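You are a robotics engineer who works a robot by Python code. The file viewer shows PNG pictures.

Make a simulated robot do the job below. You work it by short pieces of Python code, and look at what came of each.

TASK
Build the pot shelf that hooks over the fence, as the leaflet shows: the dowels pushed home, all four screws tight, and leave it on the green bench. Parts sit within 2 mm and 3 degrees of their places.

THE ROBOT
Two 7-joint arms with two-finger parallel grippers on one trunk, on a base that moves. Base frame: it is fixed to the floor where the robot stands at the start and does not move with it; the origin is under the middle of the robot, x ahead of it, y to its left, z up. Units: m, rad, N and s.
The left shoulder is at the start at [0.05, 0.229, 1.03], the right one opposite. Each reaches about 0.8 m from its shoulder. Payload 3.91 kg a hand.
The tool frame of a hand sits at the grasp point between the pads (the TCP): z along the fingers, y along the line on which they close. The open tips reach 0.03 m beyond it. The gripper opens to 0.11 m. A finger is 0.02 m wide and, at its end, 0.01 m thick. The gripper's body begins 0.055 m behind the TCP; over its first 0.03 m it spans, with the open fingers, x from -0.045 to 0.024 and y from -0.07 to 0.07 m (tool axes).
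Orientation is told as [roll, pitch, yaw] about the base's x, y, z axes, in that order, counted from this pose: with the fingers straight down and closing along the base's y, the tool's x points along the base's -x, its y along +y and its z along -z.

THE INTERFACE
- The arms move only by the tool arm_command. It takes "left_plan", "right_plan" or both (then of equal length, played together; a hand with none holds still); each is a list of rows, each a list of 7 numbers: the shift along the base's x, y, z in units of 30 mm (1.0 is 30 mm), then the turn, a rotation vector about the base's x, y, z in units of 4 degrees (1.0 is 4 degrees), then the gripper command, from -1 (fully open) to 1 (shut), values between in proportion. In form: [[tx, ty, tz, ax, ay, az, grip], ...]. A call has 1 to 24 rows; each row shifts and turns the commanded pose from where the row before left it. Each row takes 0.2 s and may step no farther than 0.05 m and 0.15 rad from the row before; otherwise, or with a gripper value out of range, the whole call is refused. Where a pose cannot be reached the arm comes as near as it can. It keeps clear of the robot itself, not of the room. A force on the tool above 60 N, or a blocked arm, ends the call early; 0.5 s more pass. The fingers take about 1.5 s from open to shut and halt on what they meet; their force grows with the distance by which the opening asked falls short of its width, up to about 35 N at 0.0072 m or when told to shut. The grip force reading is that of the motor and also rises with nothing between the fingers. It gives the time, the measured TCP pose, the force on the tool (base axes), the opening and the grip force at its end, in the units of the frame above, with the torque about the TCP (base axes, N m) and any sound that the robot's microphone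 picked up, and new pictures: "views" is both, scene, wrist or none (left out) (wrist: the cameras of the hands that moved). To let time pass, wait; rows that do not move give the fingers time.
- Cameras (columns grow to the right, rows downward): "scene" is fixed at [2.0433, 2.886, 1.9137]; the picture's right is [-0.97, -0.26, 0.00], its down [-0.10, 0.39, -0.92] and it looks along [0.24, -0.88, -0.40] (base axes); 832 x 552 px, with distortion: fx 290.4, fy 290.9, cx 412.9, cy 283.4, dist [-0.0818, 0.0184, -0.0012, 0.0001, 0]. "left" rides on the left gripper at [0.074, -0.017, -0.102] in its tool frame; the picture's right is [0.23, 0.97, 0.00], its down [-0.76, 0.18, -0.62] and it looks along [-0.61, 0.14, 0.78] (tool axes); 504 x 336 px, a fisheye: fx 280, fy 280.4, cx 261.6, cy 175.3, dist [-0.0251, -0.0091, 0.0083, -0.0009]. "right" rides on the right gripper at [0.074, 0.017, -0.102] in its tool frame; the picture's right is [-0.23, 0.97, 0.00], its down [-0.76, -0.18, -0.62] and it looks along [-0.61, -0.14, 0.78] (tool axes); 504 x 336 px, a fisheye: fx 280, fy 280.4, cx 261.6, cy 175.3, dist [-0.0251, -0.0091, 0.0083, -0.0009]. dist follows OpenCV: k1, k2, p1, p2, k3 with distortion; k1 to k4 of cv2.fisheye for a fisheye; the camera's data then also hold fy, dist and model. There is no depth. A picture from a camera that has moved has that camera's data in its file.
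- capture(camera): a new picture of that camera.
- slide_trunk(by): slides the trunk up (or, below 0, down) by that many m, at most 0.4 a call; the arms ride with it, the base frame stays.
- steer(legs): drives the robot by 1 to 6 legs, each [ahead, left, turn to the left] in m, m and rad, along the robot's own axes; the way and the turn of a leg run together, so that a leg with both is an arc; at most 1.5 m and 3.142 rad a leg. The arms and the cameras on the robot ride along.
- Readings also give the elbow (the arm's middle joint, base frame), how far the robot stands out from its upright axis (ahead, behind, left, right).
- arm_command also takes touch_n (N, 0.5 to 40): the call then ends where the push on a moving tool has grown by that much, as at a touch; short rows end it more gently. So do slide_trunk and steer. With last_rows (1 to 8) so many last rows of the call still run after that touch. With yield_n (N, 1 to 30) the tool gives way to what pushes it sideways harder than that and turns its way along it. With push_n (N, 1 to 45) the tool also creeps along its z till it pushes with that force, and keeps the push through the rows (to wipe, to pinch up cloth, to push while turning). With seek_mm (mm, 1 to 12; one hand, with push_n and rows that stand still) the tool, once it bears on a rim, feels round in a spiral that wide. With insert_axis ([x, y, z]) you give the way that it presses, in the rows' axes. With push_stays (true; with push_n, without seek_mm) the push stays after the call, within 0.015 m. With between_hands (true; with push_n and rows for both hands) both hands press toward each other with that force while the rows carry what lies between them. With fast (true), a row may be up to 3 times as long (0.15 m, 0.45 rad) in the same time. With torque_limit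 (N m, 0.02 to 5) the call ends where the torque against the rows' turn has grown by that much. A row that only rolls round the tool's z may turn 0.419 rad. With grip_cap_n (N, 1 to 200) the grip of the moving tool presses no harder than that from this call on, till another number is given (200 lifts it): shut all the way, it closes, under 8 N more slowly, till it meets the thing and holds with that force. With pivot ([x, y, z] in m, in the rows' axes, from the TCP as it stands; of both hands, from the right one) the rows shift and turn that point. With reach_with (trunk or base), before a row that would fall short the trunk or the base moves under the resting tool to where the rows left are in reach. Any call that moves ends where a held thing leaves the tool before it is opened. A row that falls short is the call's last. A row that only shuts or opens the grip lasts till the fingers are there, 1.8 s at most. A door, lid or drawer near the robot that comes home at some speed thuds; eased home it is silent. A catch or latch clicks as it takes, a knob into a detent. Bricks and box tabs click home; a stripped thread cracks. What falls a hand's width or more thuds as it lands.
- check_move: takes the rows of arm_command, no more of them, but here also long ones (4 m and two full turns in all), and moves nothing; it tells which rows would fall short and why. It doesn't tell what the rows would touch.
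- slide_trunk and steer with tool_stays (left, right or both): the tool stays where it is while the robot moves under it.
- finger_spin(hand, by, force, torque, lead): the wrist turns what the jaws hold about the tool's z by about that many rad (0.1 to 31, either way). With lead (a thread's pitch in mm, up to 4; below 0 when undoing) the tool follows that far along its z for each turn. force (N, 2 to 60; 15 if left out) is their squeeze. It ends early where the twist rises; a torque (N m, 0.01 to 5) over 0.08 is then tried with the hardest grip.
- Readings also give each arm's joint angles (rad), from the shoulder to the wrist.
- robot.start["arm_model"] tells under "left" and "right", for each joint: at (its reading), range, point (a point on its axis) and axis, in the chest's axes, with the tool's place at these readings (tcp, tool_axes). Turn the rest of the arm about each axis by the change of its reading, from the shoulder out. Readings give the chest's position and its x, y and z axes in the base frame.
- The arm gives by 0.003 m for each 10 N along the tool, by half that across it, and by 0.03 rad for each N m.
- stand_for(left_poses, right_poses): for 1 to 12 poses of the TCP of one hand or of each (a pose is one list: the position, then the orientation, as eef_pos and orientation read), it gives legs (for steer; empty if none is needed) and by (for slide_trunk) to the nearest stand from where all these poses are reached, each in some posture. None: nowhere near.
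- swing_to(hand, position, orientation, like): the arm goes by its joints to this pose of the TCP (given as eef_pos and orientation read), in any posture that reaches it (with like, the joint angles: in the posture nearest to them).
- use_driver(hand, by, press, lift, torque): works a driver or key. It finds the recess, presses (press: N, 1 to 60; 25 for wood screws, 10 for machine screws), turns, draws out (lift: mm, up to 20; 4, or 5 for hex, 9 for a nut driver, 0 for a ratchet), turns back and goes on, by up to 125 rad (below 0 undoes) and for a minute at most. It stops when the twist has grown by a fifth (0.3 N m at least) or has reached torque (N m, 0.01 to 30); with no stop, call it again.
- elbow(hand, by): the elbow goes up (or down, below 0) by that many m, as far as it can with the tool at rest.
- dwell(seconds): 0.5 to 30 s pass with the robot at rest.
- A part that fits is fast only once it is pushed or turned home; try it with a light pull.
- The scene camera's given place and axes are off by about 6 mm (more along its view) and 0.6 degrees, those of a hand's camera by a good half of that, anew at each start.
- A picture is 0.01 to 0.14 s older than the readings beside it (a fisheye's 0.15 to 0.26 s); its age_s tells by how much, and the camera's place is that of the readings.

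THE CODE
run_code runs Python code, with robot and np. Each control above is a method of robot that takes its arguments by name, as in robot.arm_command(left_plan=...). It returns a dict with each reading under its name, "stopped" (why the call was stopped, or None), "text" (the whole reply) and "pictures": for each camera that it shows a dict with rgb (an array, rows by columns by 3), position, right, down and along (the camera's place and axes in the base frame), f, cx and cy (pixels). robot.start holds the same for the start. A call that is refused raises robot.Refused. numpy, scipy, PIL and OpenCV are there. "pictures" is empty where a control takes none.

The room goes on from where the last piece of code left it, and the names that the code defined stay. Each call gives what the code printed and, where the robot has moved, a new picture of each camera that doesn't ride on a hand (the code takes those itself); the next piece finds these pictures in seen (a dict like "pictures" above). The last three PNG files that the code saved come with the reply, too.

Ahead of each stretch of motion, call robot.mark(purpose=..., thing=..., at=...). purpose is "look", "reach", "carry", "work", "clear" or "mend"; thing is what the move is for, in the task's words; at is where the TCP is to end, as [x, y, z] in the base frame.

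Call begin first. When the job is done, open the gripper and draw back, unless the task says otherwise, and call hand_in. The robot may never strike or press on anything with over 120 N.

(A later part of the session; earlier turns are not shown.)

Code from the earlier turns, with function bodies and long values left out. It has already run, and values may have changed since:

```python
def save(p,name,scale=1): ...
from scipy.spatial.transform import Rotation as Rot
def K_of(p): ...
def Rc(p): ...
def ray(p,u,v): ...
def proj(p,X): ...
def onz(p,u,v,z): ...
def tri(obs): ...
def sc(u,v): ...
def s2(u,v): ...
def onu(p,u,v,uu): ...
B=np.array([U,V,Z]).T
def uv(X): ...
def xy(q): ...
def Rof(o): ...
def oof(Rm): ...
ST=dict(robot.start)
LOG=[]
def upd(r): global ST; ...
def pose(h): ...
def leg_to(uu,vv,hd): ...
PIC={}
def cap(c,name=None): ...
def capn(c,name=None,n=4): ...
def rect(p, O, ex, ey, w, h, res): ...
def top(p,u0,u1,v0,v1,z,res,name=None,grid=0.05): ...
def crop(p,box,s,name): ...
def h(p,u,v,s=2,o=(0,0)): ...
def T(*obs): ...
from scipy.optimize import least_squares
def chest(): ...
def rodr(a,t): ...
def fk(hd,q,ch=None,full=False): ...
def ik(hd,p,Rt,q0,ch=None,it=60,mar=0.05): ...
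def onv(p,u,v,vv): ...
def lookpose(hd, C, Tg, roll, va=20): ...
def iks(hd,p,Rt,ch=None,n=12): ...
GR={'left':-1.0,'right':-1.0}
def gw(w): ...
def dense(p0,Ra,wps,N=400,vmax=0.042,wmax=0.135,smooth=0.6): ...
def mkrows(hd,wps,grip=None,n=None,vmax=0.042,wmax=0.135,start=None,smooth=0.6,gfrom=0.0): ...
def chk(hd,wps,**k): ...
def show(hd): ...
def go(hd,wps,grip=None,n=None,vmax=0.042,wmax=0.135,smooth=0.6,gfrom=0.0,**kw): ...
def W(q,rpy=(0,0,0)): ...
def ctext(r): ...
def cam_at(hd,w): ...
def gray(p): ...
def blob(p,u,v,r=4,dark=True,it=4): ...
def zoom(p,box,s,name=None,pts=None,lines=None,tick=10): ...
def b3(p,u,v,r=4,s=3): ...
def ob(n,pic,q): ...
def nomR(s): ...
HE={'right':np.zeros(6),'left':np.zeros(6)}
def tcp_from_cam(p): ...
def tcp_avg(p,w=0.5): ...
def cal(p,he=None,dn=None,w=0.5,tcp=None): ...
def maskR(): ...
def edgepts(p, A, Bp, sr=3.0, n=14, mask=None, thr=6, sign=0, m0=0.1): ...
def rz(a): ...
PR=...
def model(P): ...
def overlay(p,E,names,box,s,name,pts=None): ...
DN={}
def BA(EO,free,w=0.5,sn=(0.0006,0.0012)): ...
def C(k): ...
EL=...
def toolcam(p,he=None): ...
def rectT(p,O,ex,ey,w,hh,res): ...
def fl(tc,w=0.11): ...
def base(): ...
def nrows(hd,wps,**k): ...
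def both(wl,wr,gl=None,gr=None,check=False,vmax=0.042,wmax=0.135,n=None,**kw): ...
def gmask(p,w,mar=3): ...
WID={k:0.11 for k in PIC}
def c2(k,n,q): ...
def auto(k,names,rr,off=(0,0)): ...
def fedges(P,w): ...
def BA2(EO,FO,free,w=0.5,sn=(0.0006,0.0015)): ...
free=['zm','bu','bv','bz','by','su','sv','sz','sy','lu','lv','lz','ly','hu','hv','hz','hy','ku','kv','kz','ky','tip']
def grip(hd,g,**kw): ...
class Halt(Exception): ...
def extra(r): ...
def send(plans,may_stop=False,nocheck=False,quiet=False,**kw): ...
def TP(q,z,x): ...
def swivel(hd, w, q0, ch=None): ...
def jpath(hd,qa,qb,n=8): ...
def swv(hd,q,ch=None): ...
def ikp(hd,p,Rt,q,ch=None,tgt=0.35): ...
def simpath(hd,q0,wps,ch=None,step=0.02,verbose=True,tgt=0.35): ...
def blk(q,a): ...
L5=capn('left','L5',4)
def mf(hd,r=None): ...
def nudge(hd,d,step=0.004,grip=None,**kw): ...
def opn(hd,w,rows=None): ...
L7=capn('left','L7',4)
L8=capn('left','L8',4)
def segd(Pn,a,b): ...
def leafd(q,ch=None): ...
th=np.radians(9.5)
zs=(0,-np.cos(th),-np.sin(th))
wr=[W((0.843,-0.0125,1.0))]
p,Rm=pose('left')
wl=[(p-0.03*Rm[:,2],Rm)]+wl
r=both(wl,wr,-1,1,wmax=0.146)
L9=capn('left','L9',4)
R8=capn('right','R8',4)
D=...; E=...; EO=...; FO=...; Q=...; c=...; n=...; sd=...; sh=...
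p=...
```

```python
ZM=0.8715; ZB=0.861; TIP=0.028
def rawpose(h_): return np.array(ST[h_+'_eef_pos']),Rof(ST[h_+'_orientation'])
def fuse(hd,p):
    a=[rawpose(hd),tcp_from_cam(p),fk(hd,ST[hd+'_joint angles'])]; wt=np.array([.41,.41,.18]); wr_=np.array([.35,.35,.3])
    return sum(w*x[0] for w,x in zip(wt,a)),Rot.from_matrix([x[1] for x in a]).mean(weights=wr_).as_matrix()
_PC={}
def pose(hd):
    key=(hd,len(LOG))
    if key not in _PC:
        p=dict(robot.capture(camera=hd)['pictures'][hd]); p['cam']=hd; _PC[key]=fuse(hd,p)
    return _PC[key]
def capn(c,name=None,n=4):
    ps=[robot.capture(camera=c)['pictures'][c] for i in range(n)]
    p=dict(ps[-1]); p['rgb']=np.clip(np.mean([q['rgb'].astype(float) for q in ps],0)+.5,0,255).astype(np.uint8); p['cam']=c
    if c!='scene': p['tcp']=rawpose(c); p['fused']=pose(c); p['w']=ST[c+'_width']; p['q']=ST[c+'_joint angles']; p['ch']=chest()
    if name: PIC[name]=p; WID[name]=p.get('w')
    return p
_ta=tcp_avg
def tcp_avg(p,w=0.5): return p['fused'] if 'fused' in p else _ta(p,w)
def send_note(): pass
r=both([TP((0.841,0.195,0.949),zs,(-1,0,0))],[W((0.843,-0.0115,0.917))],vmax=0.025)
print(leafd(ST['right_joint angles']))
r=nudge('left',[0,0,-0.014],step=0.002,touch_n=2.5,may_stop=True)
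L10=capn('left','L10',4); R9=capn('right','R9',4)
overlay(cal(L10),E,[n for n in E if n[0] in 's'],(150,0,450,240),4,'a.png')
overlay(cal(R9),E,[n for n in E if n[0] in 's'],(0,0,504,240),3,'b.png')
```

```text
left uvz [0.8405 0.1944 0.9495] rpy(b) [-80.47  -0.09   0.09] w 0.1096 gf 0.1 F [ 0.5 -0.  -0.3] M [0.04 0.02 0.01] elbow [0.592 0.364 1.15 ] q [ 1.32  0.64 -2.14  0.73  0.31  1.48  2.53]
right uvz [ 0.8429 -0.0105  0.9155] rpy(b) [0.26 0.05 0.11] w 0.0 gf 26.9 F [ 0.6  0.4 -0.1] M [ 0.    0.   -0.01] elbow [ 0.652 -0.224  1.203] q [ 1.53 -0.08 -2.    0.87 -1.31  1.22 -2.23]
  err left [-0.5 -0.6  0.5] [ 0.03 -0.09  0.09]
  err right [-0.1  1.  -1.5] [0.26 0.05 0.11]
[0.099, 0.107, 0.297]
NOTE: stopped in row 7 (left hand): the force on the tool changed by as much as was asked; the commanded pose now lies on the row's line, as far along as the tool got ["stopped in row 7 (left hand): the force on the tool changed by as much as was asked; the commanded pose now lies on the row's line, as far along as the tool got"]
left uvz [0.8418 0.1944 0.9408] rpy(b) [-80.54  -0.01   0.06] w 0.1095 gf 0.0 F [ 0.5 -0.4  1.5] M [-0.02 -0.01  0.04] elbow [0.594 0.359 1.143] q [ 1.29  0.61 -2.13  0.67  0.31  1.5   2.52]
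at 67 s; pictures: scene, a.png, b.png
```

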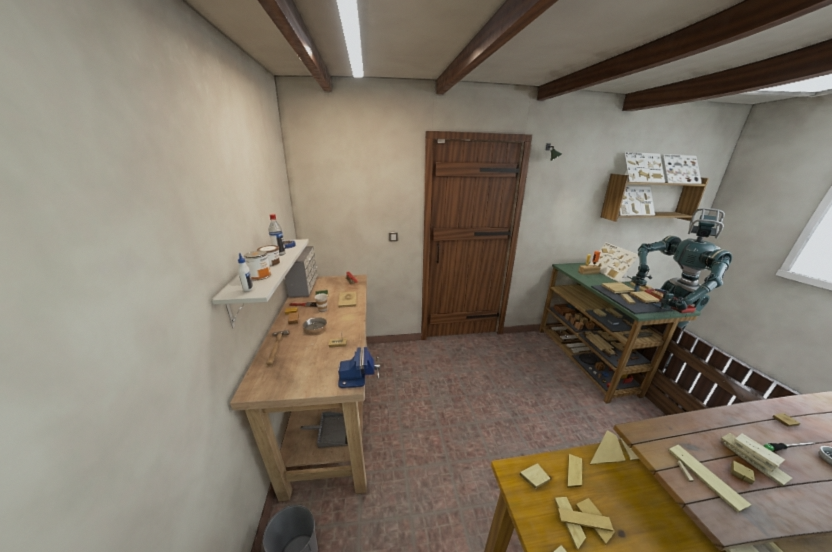

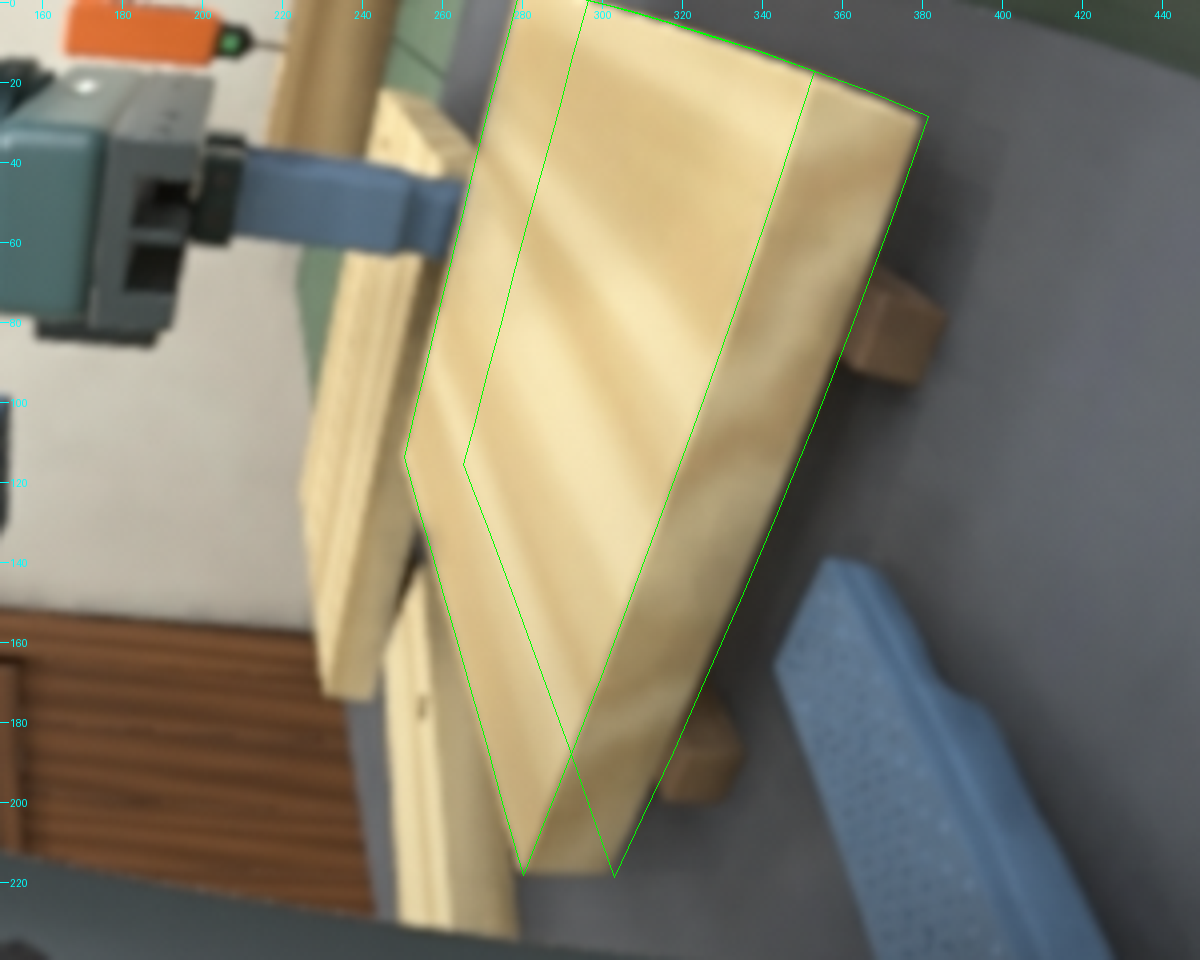

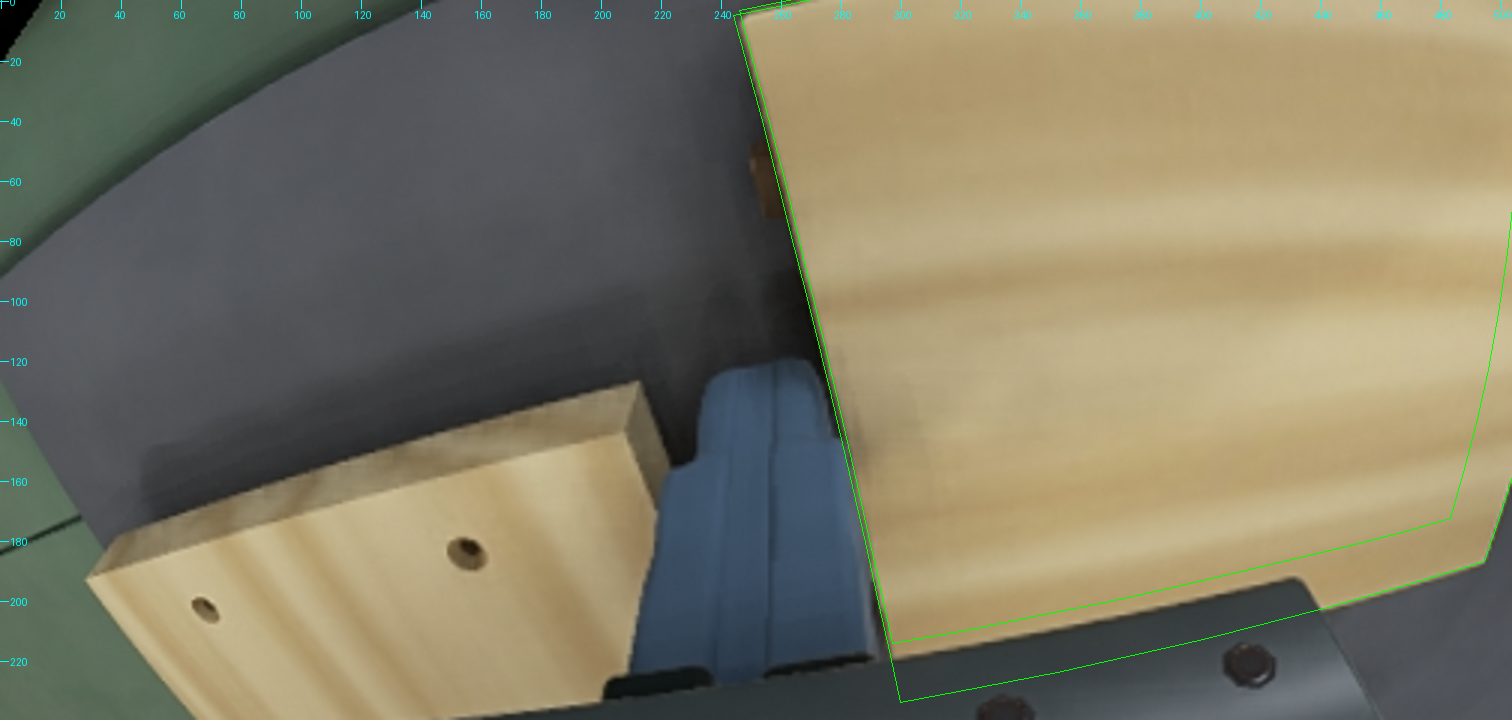

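```python
r=nudge('left',[0,-0.073,0],step=0.005,touch_n=8,may_stop=True); show('right')
L11=capn('left','L11',4); R10=capn('right','R10',4)
overlay(cal(L11),E,[n for n in E if n[0] in 's'],(100,0,500,240),3,'a.png')
overlay(cal(R10),E,[n for n in E if n[0] in 's'],(0,0,504,240),3,'b.png')
```

```text
NOTE: stopped in row 7 (left hand): the force on the tool changed by as much as was asked; the commanded pose now lies on the row's line, as far along as the tool got ["stopped in row 7 (left hand): the force on the tool changed by as much as was asked; the commanded pose now lies on the row's line, as far along as the tool got"]
left uvz [0.8419 0.1692 0.9417] rpy(b) [-80.15  -0.04  -0.32] w 0.1095 gf 0.0 F [-0.  -2.1  0.3] M [-0.13  0.03 -0.01] elbow [0.596 0.357 1.144] q [ 1.31  0.61 -2.12  0.75  0.3   1.42  2.52]
right uvz [ 0.8426 -0.011   0.9166] rpy(b) [0.23 0.08 0.02] w 0.0 gf 27.9 F [-0.1  0.2  0.5] M [-0.01  0.01  0.01] elbow [ 0.651 -0.224  1.203] q [ 1.53 -0.07 -2.    0.87 -1.31  1.23 -2.23]
at 69 s; pictures: scene, a.png, b.png
```

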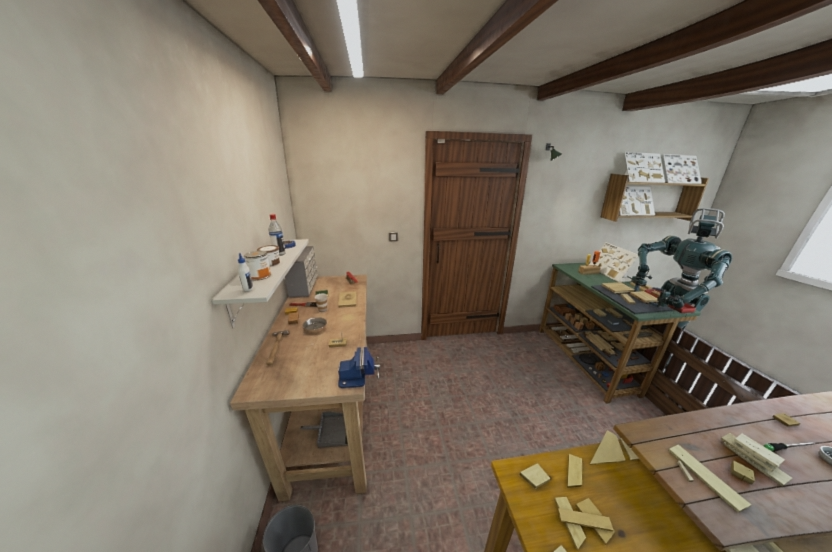

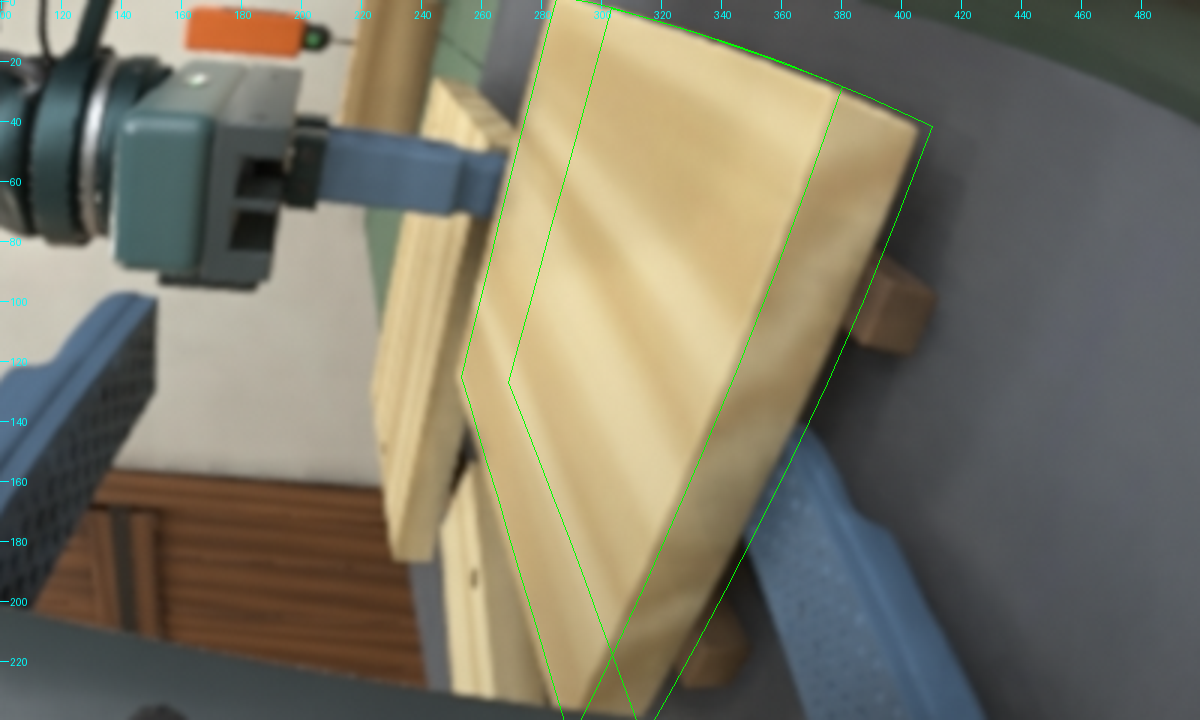

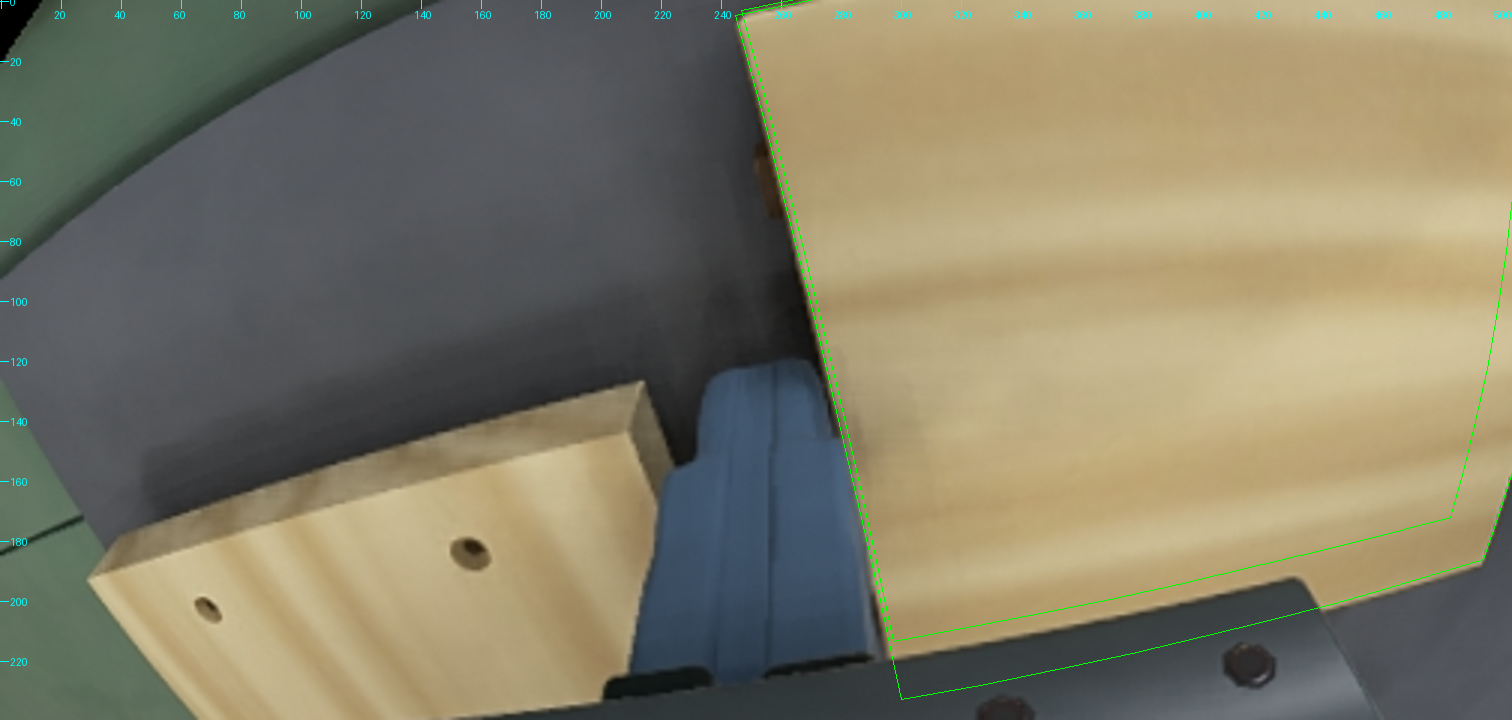

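```python
def rows_from(hd,ds,g=None): 
    g=GR[hd] if g is None else g
    return [[*map(float,xy(d)/0.03),0,0,0,g] for d in ds]
r=send({'left':rows_from('left',[[0,-0.001,0.003]]+[[0,-0.005,0.0]]*10)},touch_n=9,may_stop=True); show('right')
L11=capn('left','L11',4); R10=capn('right','R10',4)
overlay(cal(L11),E,[n for n in E if n[0] in 's'],(100,0,500,240),3,'a.png')
overlay(cal(R10),E,[n for n in E if n[0] in 's'],(0,0,504,240),3,'b.png')
```

```text
left uvz [0.8415 0.1199 0.9436] rpy(b) [-80.21   0.01  -0.34] w 0.1097 gf 0.6 F [-0.6  1.1 -1.8] M [-0.02 -0.04  0.02] elbow [0.603 0.346 1.148] q [ 1.33  0.59 -2.1   0.88  0.29  1.27  2.53]
right uvz [ 0.8427 -0.011   0.9166] rpy(b) [0.18 0.08 0.02] w 0.0 gf 27.0 F [-0.7 -1.8  0.5] M [-0.03  0.01  0.  ] elbow [ 0.651 -0.224  1.203] q [ 1.53 -0.07 -2.    0.87 -1.31  1.23 -2.23]
at 71 s; pictures: scene, a.png, b.png
```

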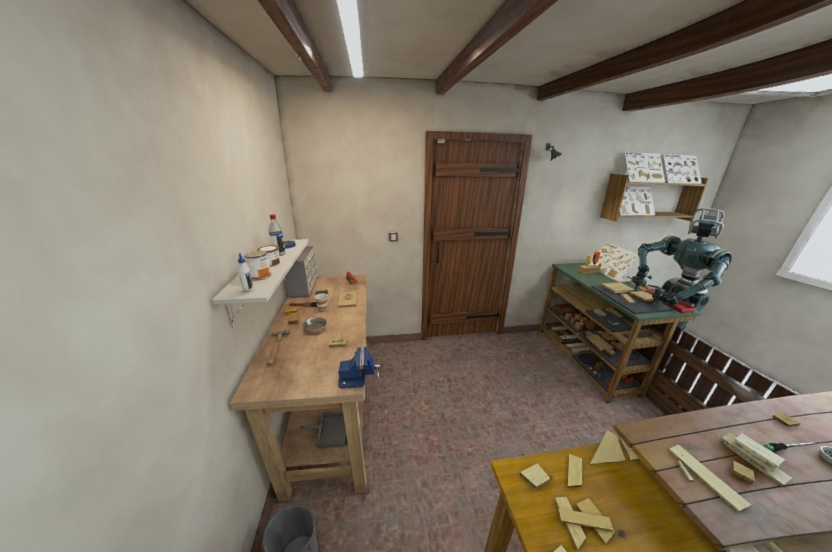

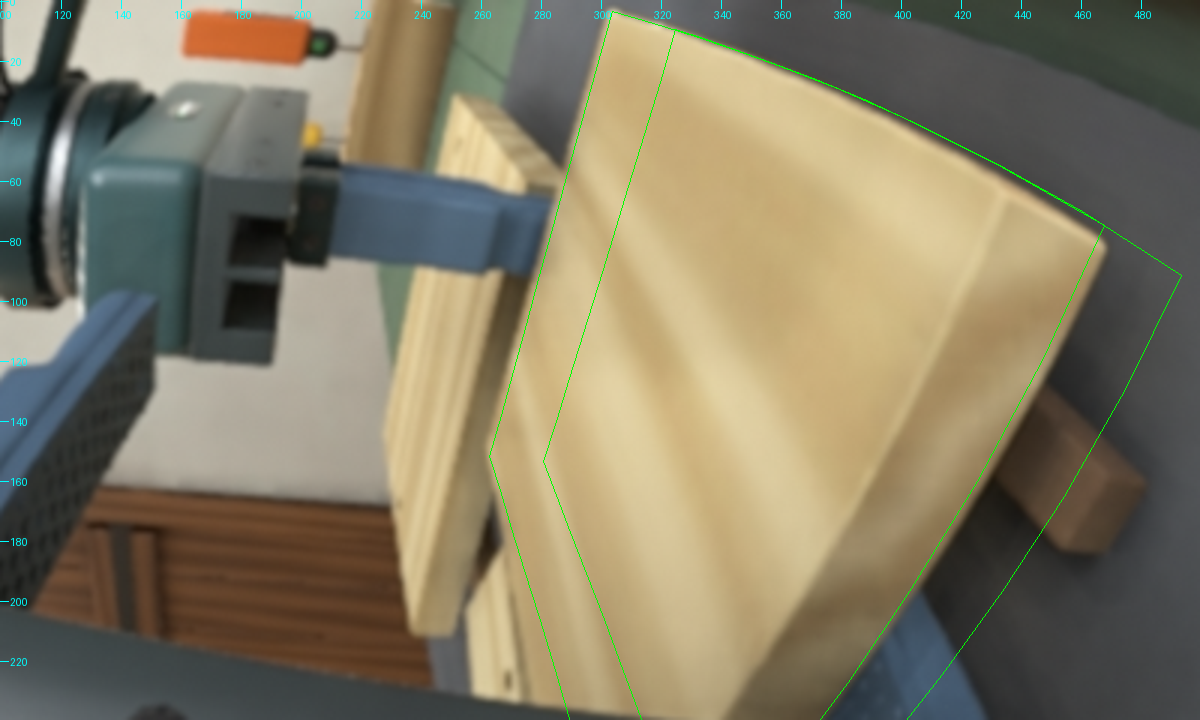

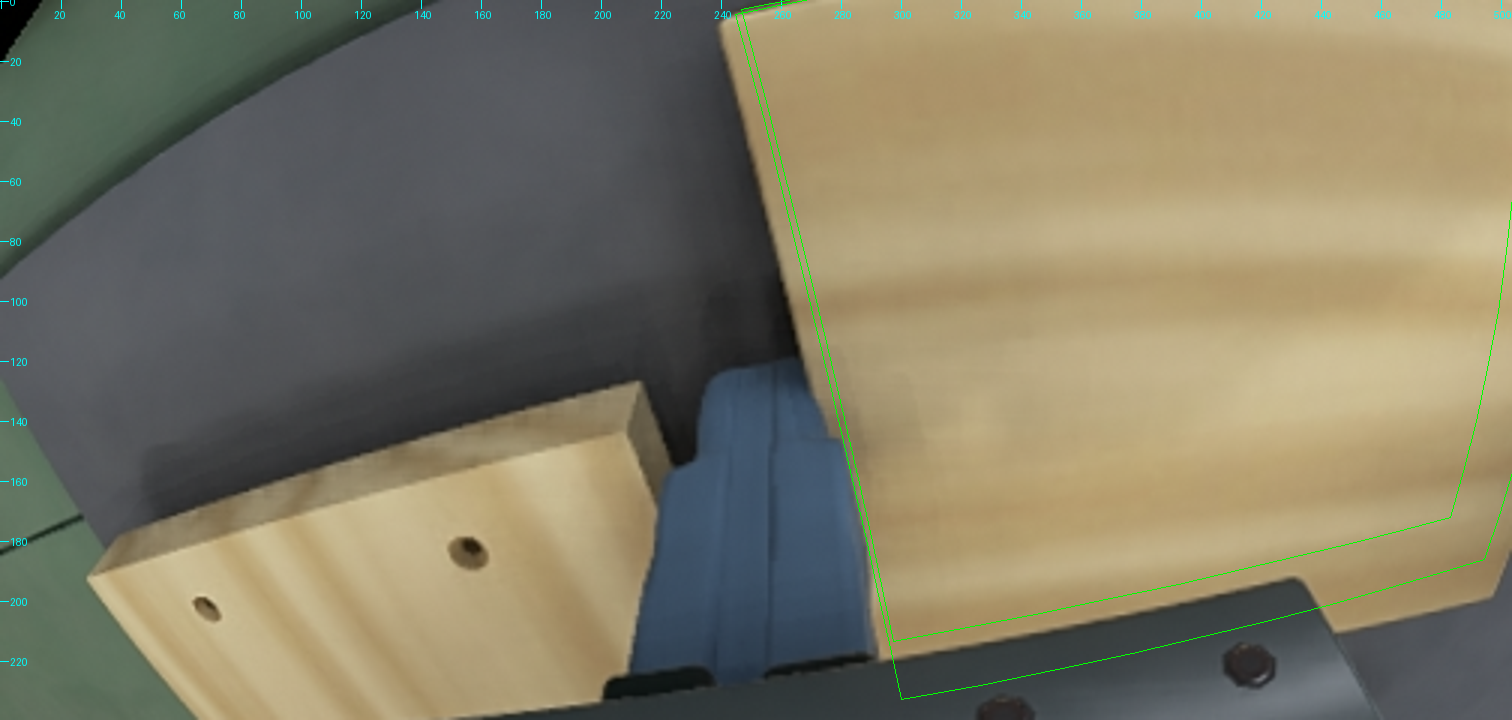

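```python
robot.mark(purpose='reach',thing='the first dowel',at=list(xy([0.67,0.015,1.0])))
r=go('right',[W((0.84,-0.016,0.975)),W((0.68,0.01,1.0))],grip=gw(0.022),gfrom=0.4); print(leafd(ST['right_joint angles']))
robot.mark(purpose='reach',thing='the shelf board',at=list(pose('left')[0]))
r=grip('left',1)
L12=capn('left','L12',4); R11=capn('right','R11',6)
save(L12,'a.png',2); save(R11,'b.png',3)
```

```text
right uvz [0.678  0.0095 1.0008] rpy(b) [ 0.25 -0.1   0.  ] w 0.0218 gf 0.1 F [ 0.2  0.5 -0.1] M [-0.01 -0.01  0.01] elbow [ 0.648 -0.269  1.296] q [ 1.83  0.08 -1.95  1.7  -1.34  1.19 -1.61]
  err mm [-2.  -0.5  0.8] deg [ 0.25 -0.1   0.  ]
[0.158, 0.169, 0.301]
left uvz [0.8413 0.1193 0.9428] rpy(b) [-80.12   0.08  -0.37] w 0.0178 gf 34.5 F [ 1.4 -0.  -0.8] M [0.1  0.02 0.03] elbow [0.603 0.346 1.148] q [ 1.33  0.59 -2.1   0.88  0.29  1.27  2.53]
at 75 s; pictures: scene, a.png, b.png
```

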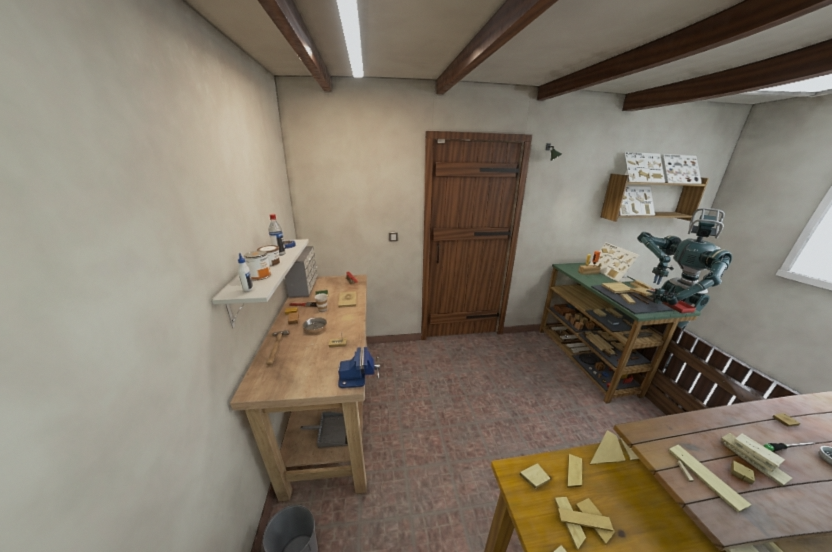

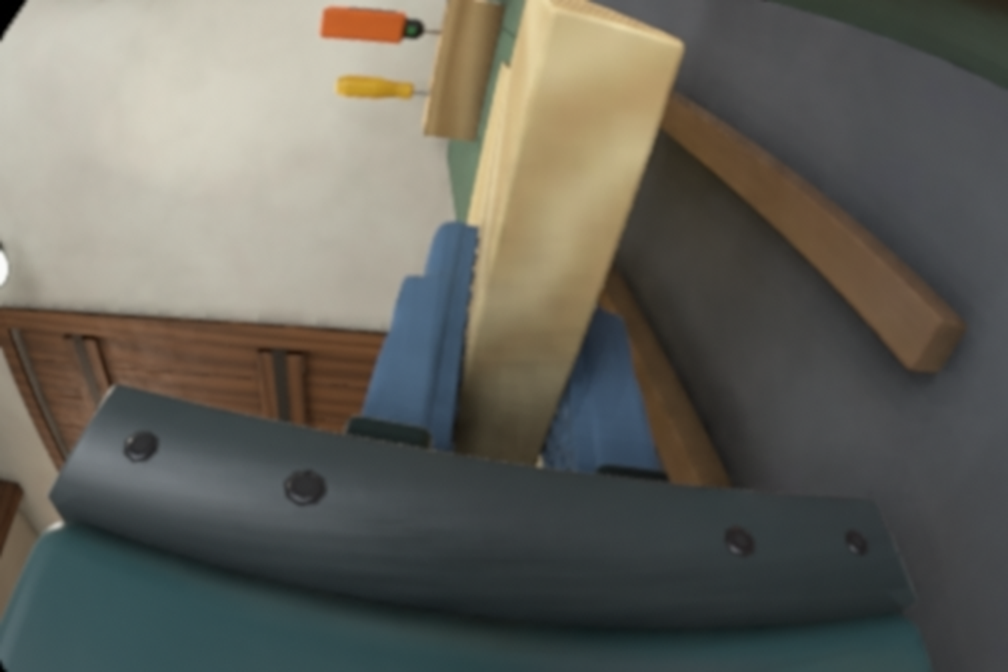

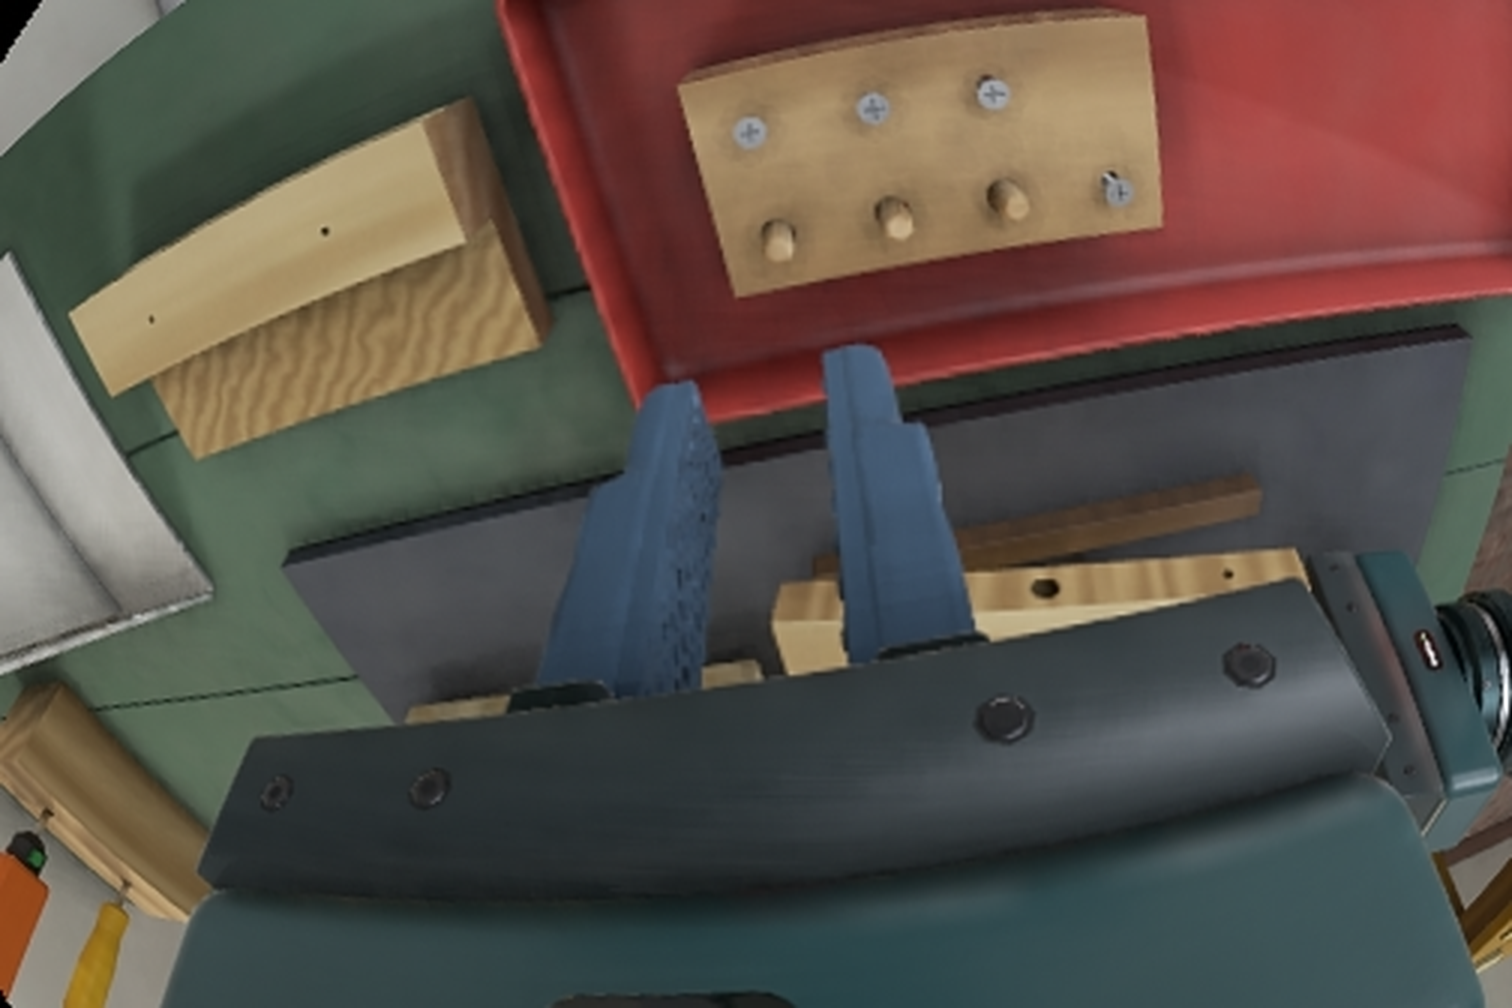

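```python
def boxE(n,lo,hi):
    # edges named by their fixed sides, e.g. 'S x+ y-' runs along z
    E_={}; b=[lo,hi]; ax='xyz'
    for k in range(3):
        i,j=[a for a in range(3) if a!=k]
        for si in (0,1):
            for sj in (0,1):
                A=np.zeros(3);Bp=np.zeros(3); A[i]=Bp[i]=b[si][i]; A[j]=Bp[j]=b[sj][j]; A[k]=lo[k]; Bp[k]=hi[k]
                E_[n+ax[i]+'-+'[si]+ax[j]+'-+'[sj]]=(A,Bp)
    return E_
GE={}; GE.update(boxE('S',(-.14,-.009,-.08),(0,.009,.08))); GE.update(boxE('B',(0,-.191,-.08),(.018,.009,.08)))
GE.update(boxE('H',(.018,-.191,-.08),(.058,-.155,.08))); GE.update(boxE('P',(.040,-.191,-.08),(.058,-.111,.08))); GE.update(boxE('L',(-.158,-.041,-.08),(-.14,.009,.08)))
GE.update(boxE('K',(-.03,-.06,-.03),(.03,.06,0)))
GP={'d0':(0,0,0),'p+':(0,0,.055),'p-':(0,0,-.055),'f+':(-.14,0,.035),'f-':(-.14,0,-.035),'r+':(.018,0,.055),'r-':(.018,0,-.055),
    't+':(0,-.173,.04),'t-':(0,-.173,-.04),'h+':(.018,-.173,.04),'h-':(.018,-.173,-.04)}
GP={k:np.array(v,float) for k,v in GP.items()}
def ap(Tm,x): return np.array(x)@Tm[1].T+Tm[0]
def mul(A,Bm): return ap(A,Bm[0]),A[1]@Bm[1]
def inv(A): return -A[1].T@A[0],A[1].T
def dT(x): return np.array(x[:3],float),Rot.from_rotvec(x[3:]).as_matrix()
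def WE(Tm,n): return uv(ap(Tm,GE[n][0])),uv(ap(Tm,GE[n][1]))
def fit(T0,views,sig,srs=(4,2,1.2),n=12,thr=3,verbose=True):
    # views: (calibrated picture, edge names, {point: pixel}, mask); sig: prior on shift and turn in the thing's own axes
    sig=np.array(sig,float); x=np.zeros(6)
    for it,sr in enumerate((None,)+tuple(srs)):
        Tm=mul(T0,dT(x)); EO_=[]
        if sr is None and not any(v[2] for v in views): continue
        if sr:
            for vi,(p,ns,_,mk) in enumerate(views):
                for nm in ns:
                    sg=0
                    if isinstance(nm,tuple): nm,sg=nm
                    pts=edgepts(p,*WE(Tm,nm),sr=sr,n=n,mask=mk,thr=thr,sign=sg,m0=0.06)
                    if len(pts)>=2: EO_.append((vi,nm,np.array([a[0] for a in pts]),np.array([a[1] for a in pts]),np.array([a[2] for a in pts])))
        def res(y,det=False):
            Tm=mul(T0,dT(y*sig)); r=list(y); D={}
            for vi,(p,ns,ps,mk) in enumerate(views):
                for k,q in ps.items():
                    e=proj(p,ap(Tm,GP[k]))[0]-q; r+=list(e/0.3); D[(vi,k)]=tuple(e.round(2).tolist())
            for vi,nm,ts,q,nr in EO_:
                X=GE[nm][0][None]*(1-ts[:,None])+GE[nm][1][None]*ts[:,None]
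                e=((proj(views[vi][0],ap(Tm,X))-q)*nr).sum(1); r+=list(e/0.8); D[(vi,nm)]=(round(float(e.mean()),2),round(float(e.std()),2),len(e))
            return D if det else np.array(r)
        s=least_squares(res,x/sig,loss='soft_l1',f_scale=1.5); x=s.x*sig
    sd=np.sqrt(np.diag(np.linalg.pinv(s.jac.T@s.jac)))*sig
    if verbose: print('fit d mm',(x[:3]*1e3).round(2),'deg',np.degrees(x[3:]).round(2),'sd',(sd[:3]*1e3).round(2),np.degrees(sd[3:]).round(2),res(s.x,True))
    return mul(T0,dT(x))
def ov(p,items,box,s,name,pts=None):
    ls=[];ps=[]
    for Tm,ns in items:
        for nm in ns:
            if isinstance(nm,tuple): nm=nm[0]
            if nm in GE: ls.append(proj(p,xy(np.linspace(*WE(Tm,nm),24))))
            else: ps.append(proj(p,ap(Tm,GP[nm]))[0])
    return zoom(p,box,s,name,pts=ps+list(pts or []),lines=ls,tick=20)
def al(c): return [k for k in GE if k[0] in c]
def showT(n,Tm,ref=None):
    if ref is None: print(n,'at',uv(Tm[0]),'axes',(B.T@Tm[1]).T.round(4).tolist())
    else:
        d=mul(inv(ref),Tm); print(n,'mm',(d[0]*1e3).round(2),'deg',np.degrees(Rot.from_matrix(d[1]).as_rotvec()).round(2))
cL=cal(L12); cR=cal(R11)
T0=mul(pose('left'),(np.array([0.069,0,0.05]),np.eye(3)))
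TS=fit(T0,[(cR,['Sx+y+','Sx+y-','Sx+z+','Sx+z-'],{'d0':b3(R11,1045,588,6),'p-':b3(R11,1228,574,2.8)},gmask(R11,0.022)),(cL,['Sy+z-','Sy-z-','Sx+z-'],{},gmask(L12,0.018))],[.01,.001,.01,.005,.05,.005])
showT('shelf in L',TS,pose('left')); GS=mul(inv(pose('left')),TS)
# hook and block
def fr(q,x,z):
    t,Rm=TP(q,z,x); return t,Rm
TH0=fr((0.628+0.173,-0.1455,ZB+0.058),(0,0,-1),(0,-1,0))
TH=fit(TH0,[(cR,['Hx-y-','Hx-y+','Hx-z-','Hx-z+','Px-y+','Px+z-'],{'h-':b3(R11,325,231,2.6),'h+':b3(R11,151,319,2.3)},None)],[.001,.005,.005,.03,.001,.001]); showT('hook',TH)
TK=fit(fr((0.655,0.06,0.8945),(1,0,0),(0,0,1)),[(cR,['Kx-z+','Kx+z+','Ky-z+','Ky+z+'],{},None)],[.005,.005,.002,.002,.002,.03]); showT('block',TK)
ov(cR,[(TS,al('S')+['d0','p-']),(TH,al('HP')+['h+','h-']),(TK,al('K'))],(0,0,504,240),3,'a.png'); ov(cL,[(TS,al('S'))],(150,0,400,240),4,'b.png')
zoom(R11,(225,10,395,105),9,'c.png')
```

```text
fit d mm [-1.66 -0.29  2.81] deg [ 0.05 -0.04  0.01] sd [0.27 0.29 0.17] [0.21 0.19 0.25] {(0, 'd0'): (-0.09, -0.1), (0, 'p-'): (0.03, -0.05), (0, 'Sx+y+'): (0.04, 0.17, 8), (0, 'Sx+z+'): (0.05, 0.14, 12), (1, 'Sy+z-'): (-0.08, 0.14, 3), (1, 'Sx+z-'): (0.02, 0.09, 12)}
shelf in L mm [67.34 -0.29 52.81] deg [ 0.05 -0.04  0.01]
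fit d mm [1.25 2.48 0.41] deg [0.09 0.01 0.02] sd [0.45 0.15 0.52] [0.15 0.06 0.06] {(0, 'h-'): (-0.05, -0.19), (0, 'h+'): (-0.23, -0.16), (0, 'Hx-y-'): (-0.41, 0.38, 12), (0, 'Hx-y+'): (0.09, 0.05, 12), (0, 'Hx-z-'): (0.07, 0.09, 12), (0, 'Hx-z+'): (0.16, 0.03, 12), (0, 'Px-y+'): (0.04, 0.11, 12), (0, 'Px+z-'): (-0.22, 0.21, 11)}
hook at [ 0.8035 -0.1459  0.9177] axes [[0.0003, 0.0001, -1.0], [1.0, -0.0016, 0.0003], [-0.0016, -1.0, -0.0001]]
fit d mm [ 1.63 -1.38  0.27] deg [ 0.    0.   -0.31] sd [0.17 0.14 0.42] [0.11 0.11 0.21] {(0, 'Kx-z+'): (-0.06, 0.1, 12), (0, 'Kx+z+'): (0.06, 0.06, 12), (0, 'Ky-z+'): (-0.03, 0.09, 12), (0, 'Ky+z+'): (0.04, 0.09, 12)}
block at [0.6566 0.0586 0.8948] axes [[1.0, -0.0055, -0.0001], [0.0055, 1.0, 0.0001], [0.0001, -0.0001, 1.0]]
at 75 s; pictures: a.png, b.png, c.png
```

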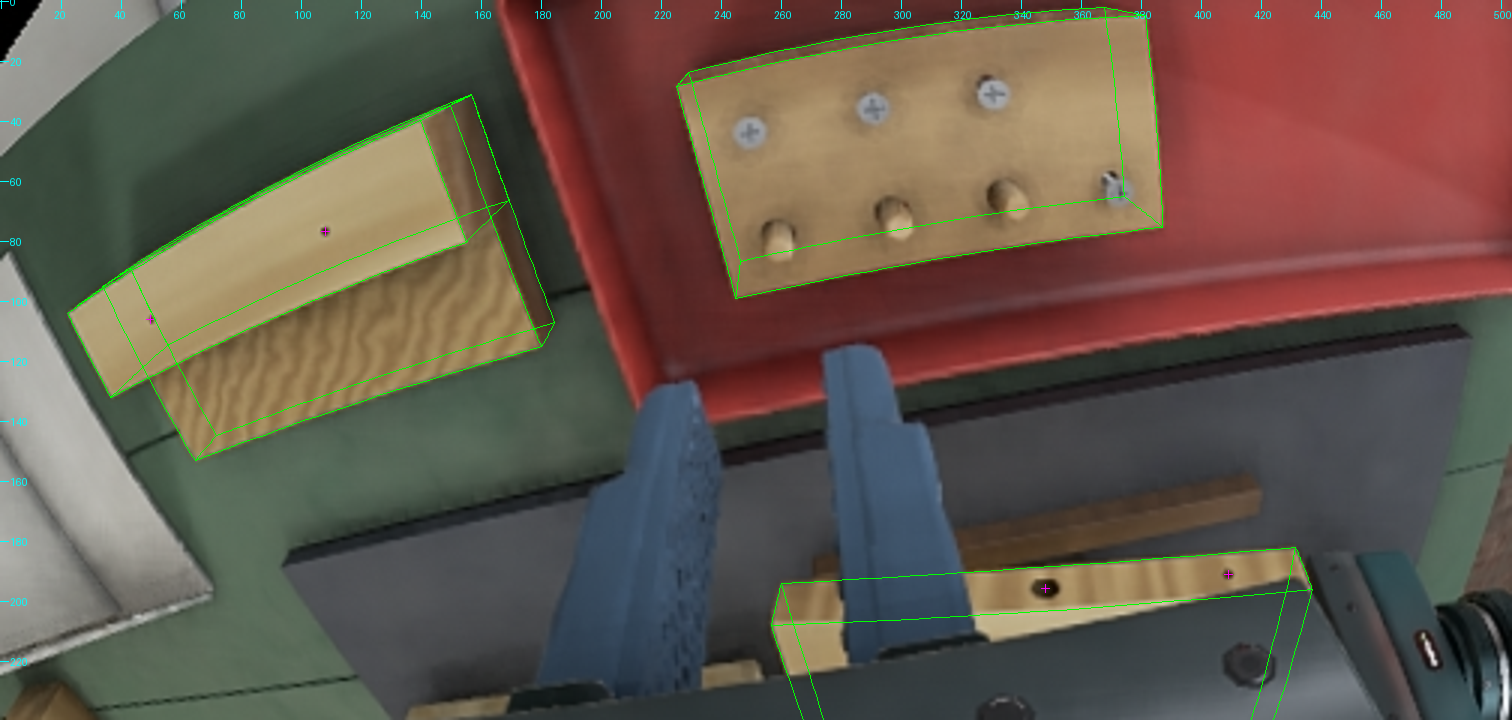

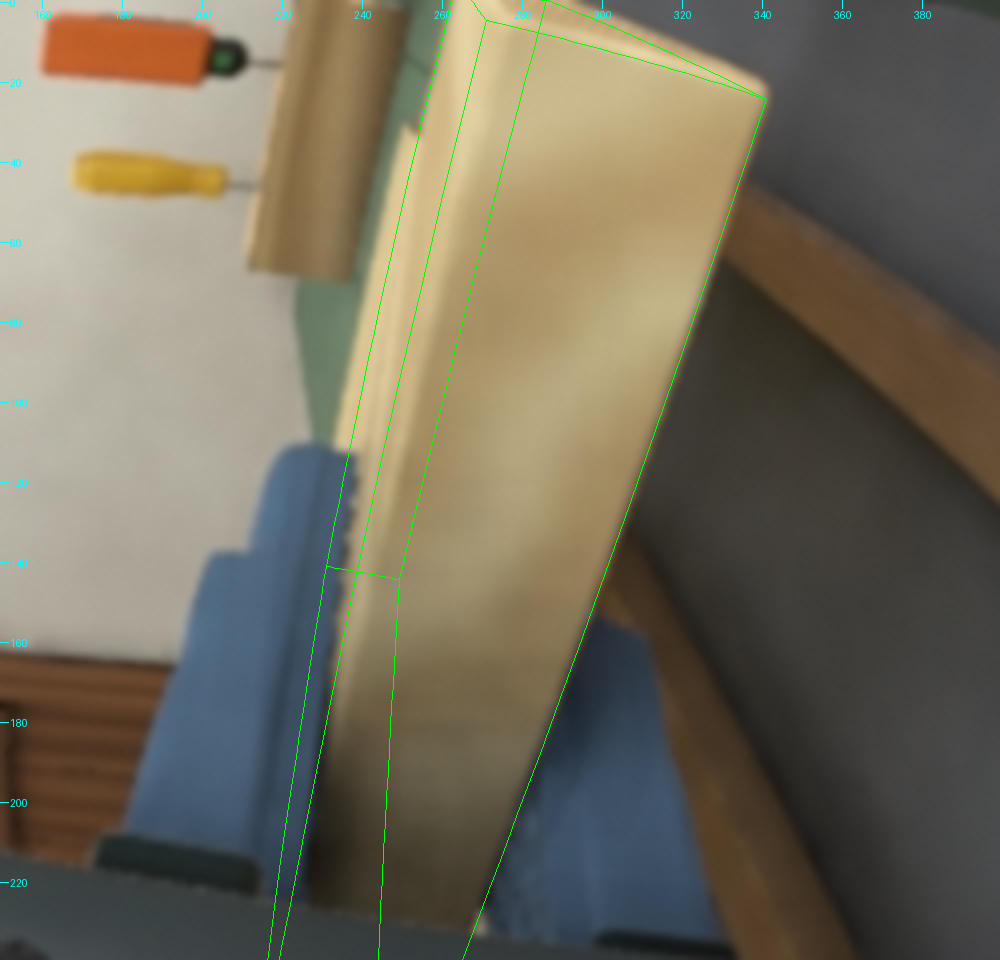

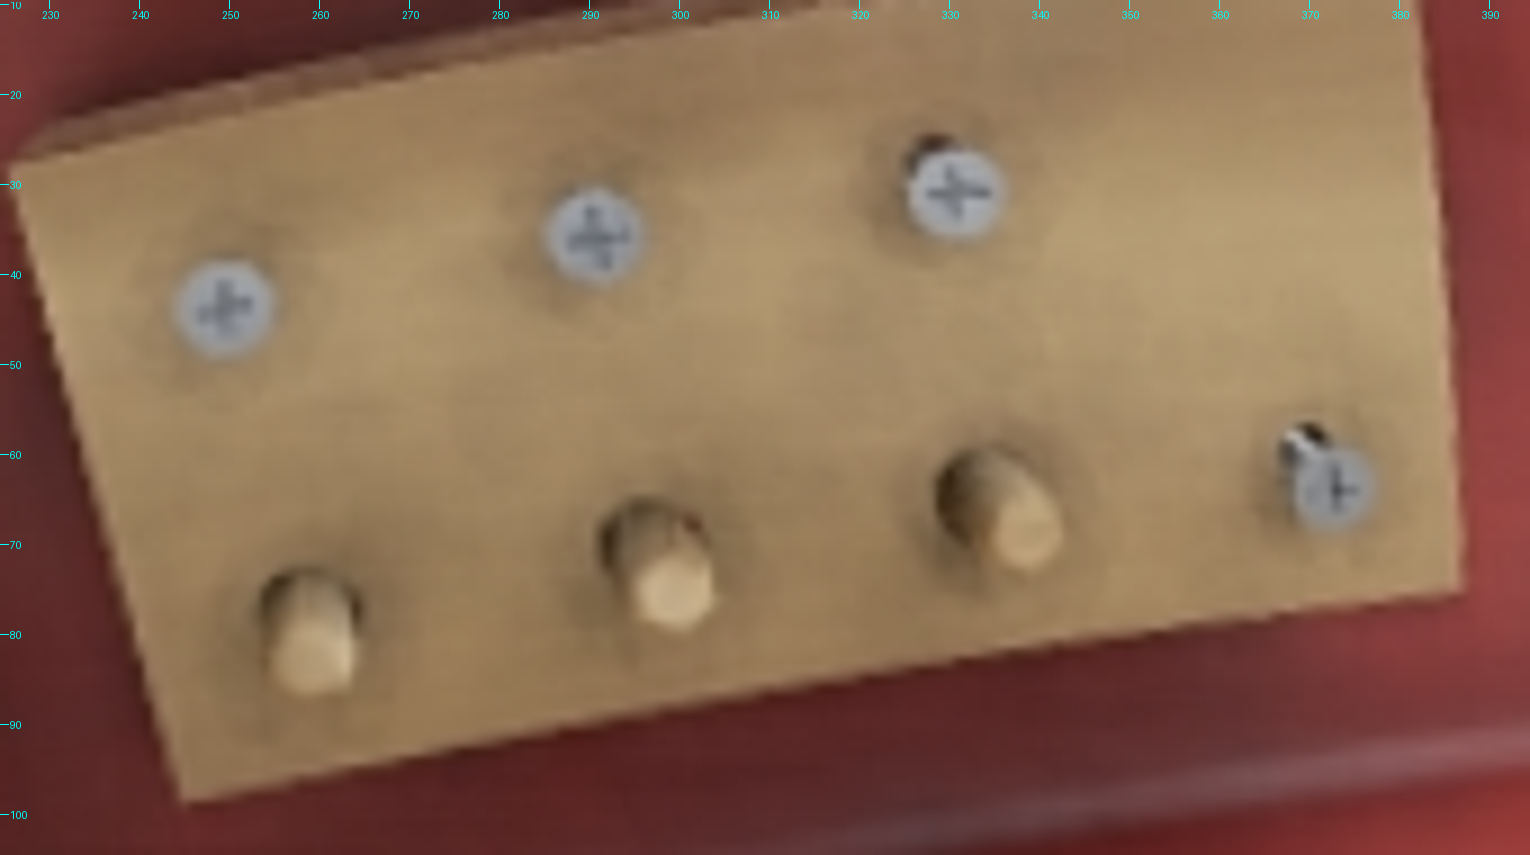

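```python
c8=cal(L8)
HW={}
for n,a,b in [('D1',(493,67),(259,82.3)),('D2',(463,188),(299.3,75.5)),('D3',(435,334),(338.3,68.3)),('S1',(615,97),(249.4,43.8)),('S2',(598,221),(290.6,35.7)),('S3',(573,351),(330.7,31))]:
    X,e=T(h(c8,*a),(cR,*b)); HW[n]=X; print(n,X,e,'in block',ap(inv(TK),xy(X)))
X=uv(onz(cR,372.7,63.8,HW['S2'][2])); HW['S4']=X; print(X,ap(inv(TK),xy(X)))
print('head dia',np.linalg.norm(onz(cR,285,35.7,HW['S2'][2])-onz(cR,296.2,35.7,HW['S2'][2])),'dowel',np.linalg.norm(onz(cR,254.3,80,0.905)-onz(cR,264,80,0.905)))
zoom(L8,(190,5,340,200),6,'a.png')
```

```text
D1 [0.6696 0.0147 0.9071] [0.0014, 0.0014] in block [ 0.0132 -0.0438  0.0123]
D2 [0.6698 0.0443 0.9107] [0.001, 0.001] in block [ 0.0133 -0.0142  0.0159]
D3 [0.6697 0.0737 0.9106] [0.0009, 0.0009] in block [0.0129 0.0151 0.0158]
S1 [0.6406 0.0143 0.9039] [0.0006, 0.0006] in block [-0.0157 -0.0444  0.0091]
S2 [0.6405 0.0442 0.9056] [0.001, 0.001] in block [-0.016  -0.0145  0.0108]
S3 [0.6415 0.0725 0.9086] [0.0007, 0.0007] in block [-0.0152  0.0138  0.0138]
[0.6718 0.1021 0.9056] [0.015  0.0435 0.0108]
head dia 0.00787963171429396 dowel 0.007172821947569821
at 75 s; pictures: a.png
```

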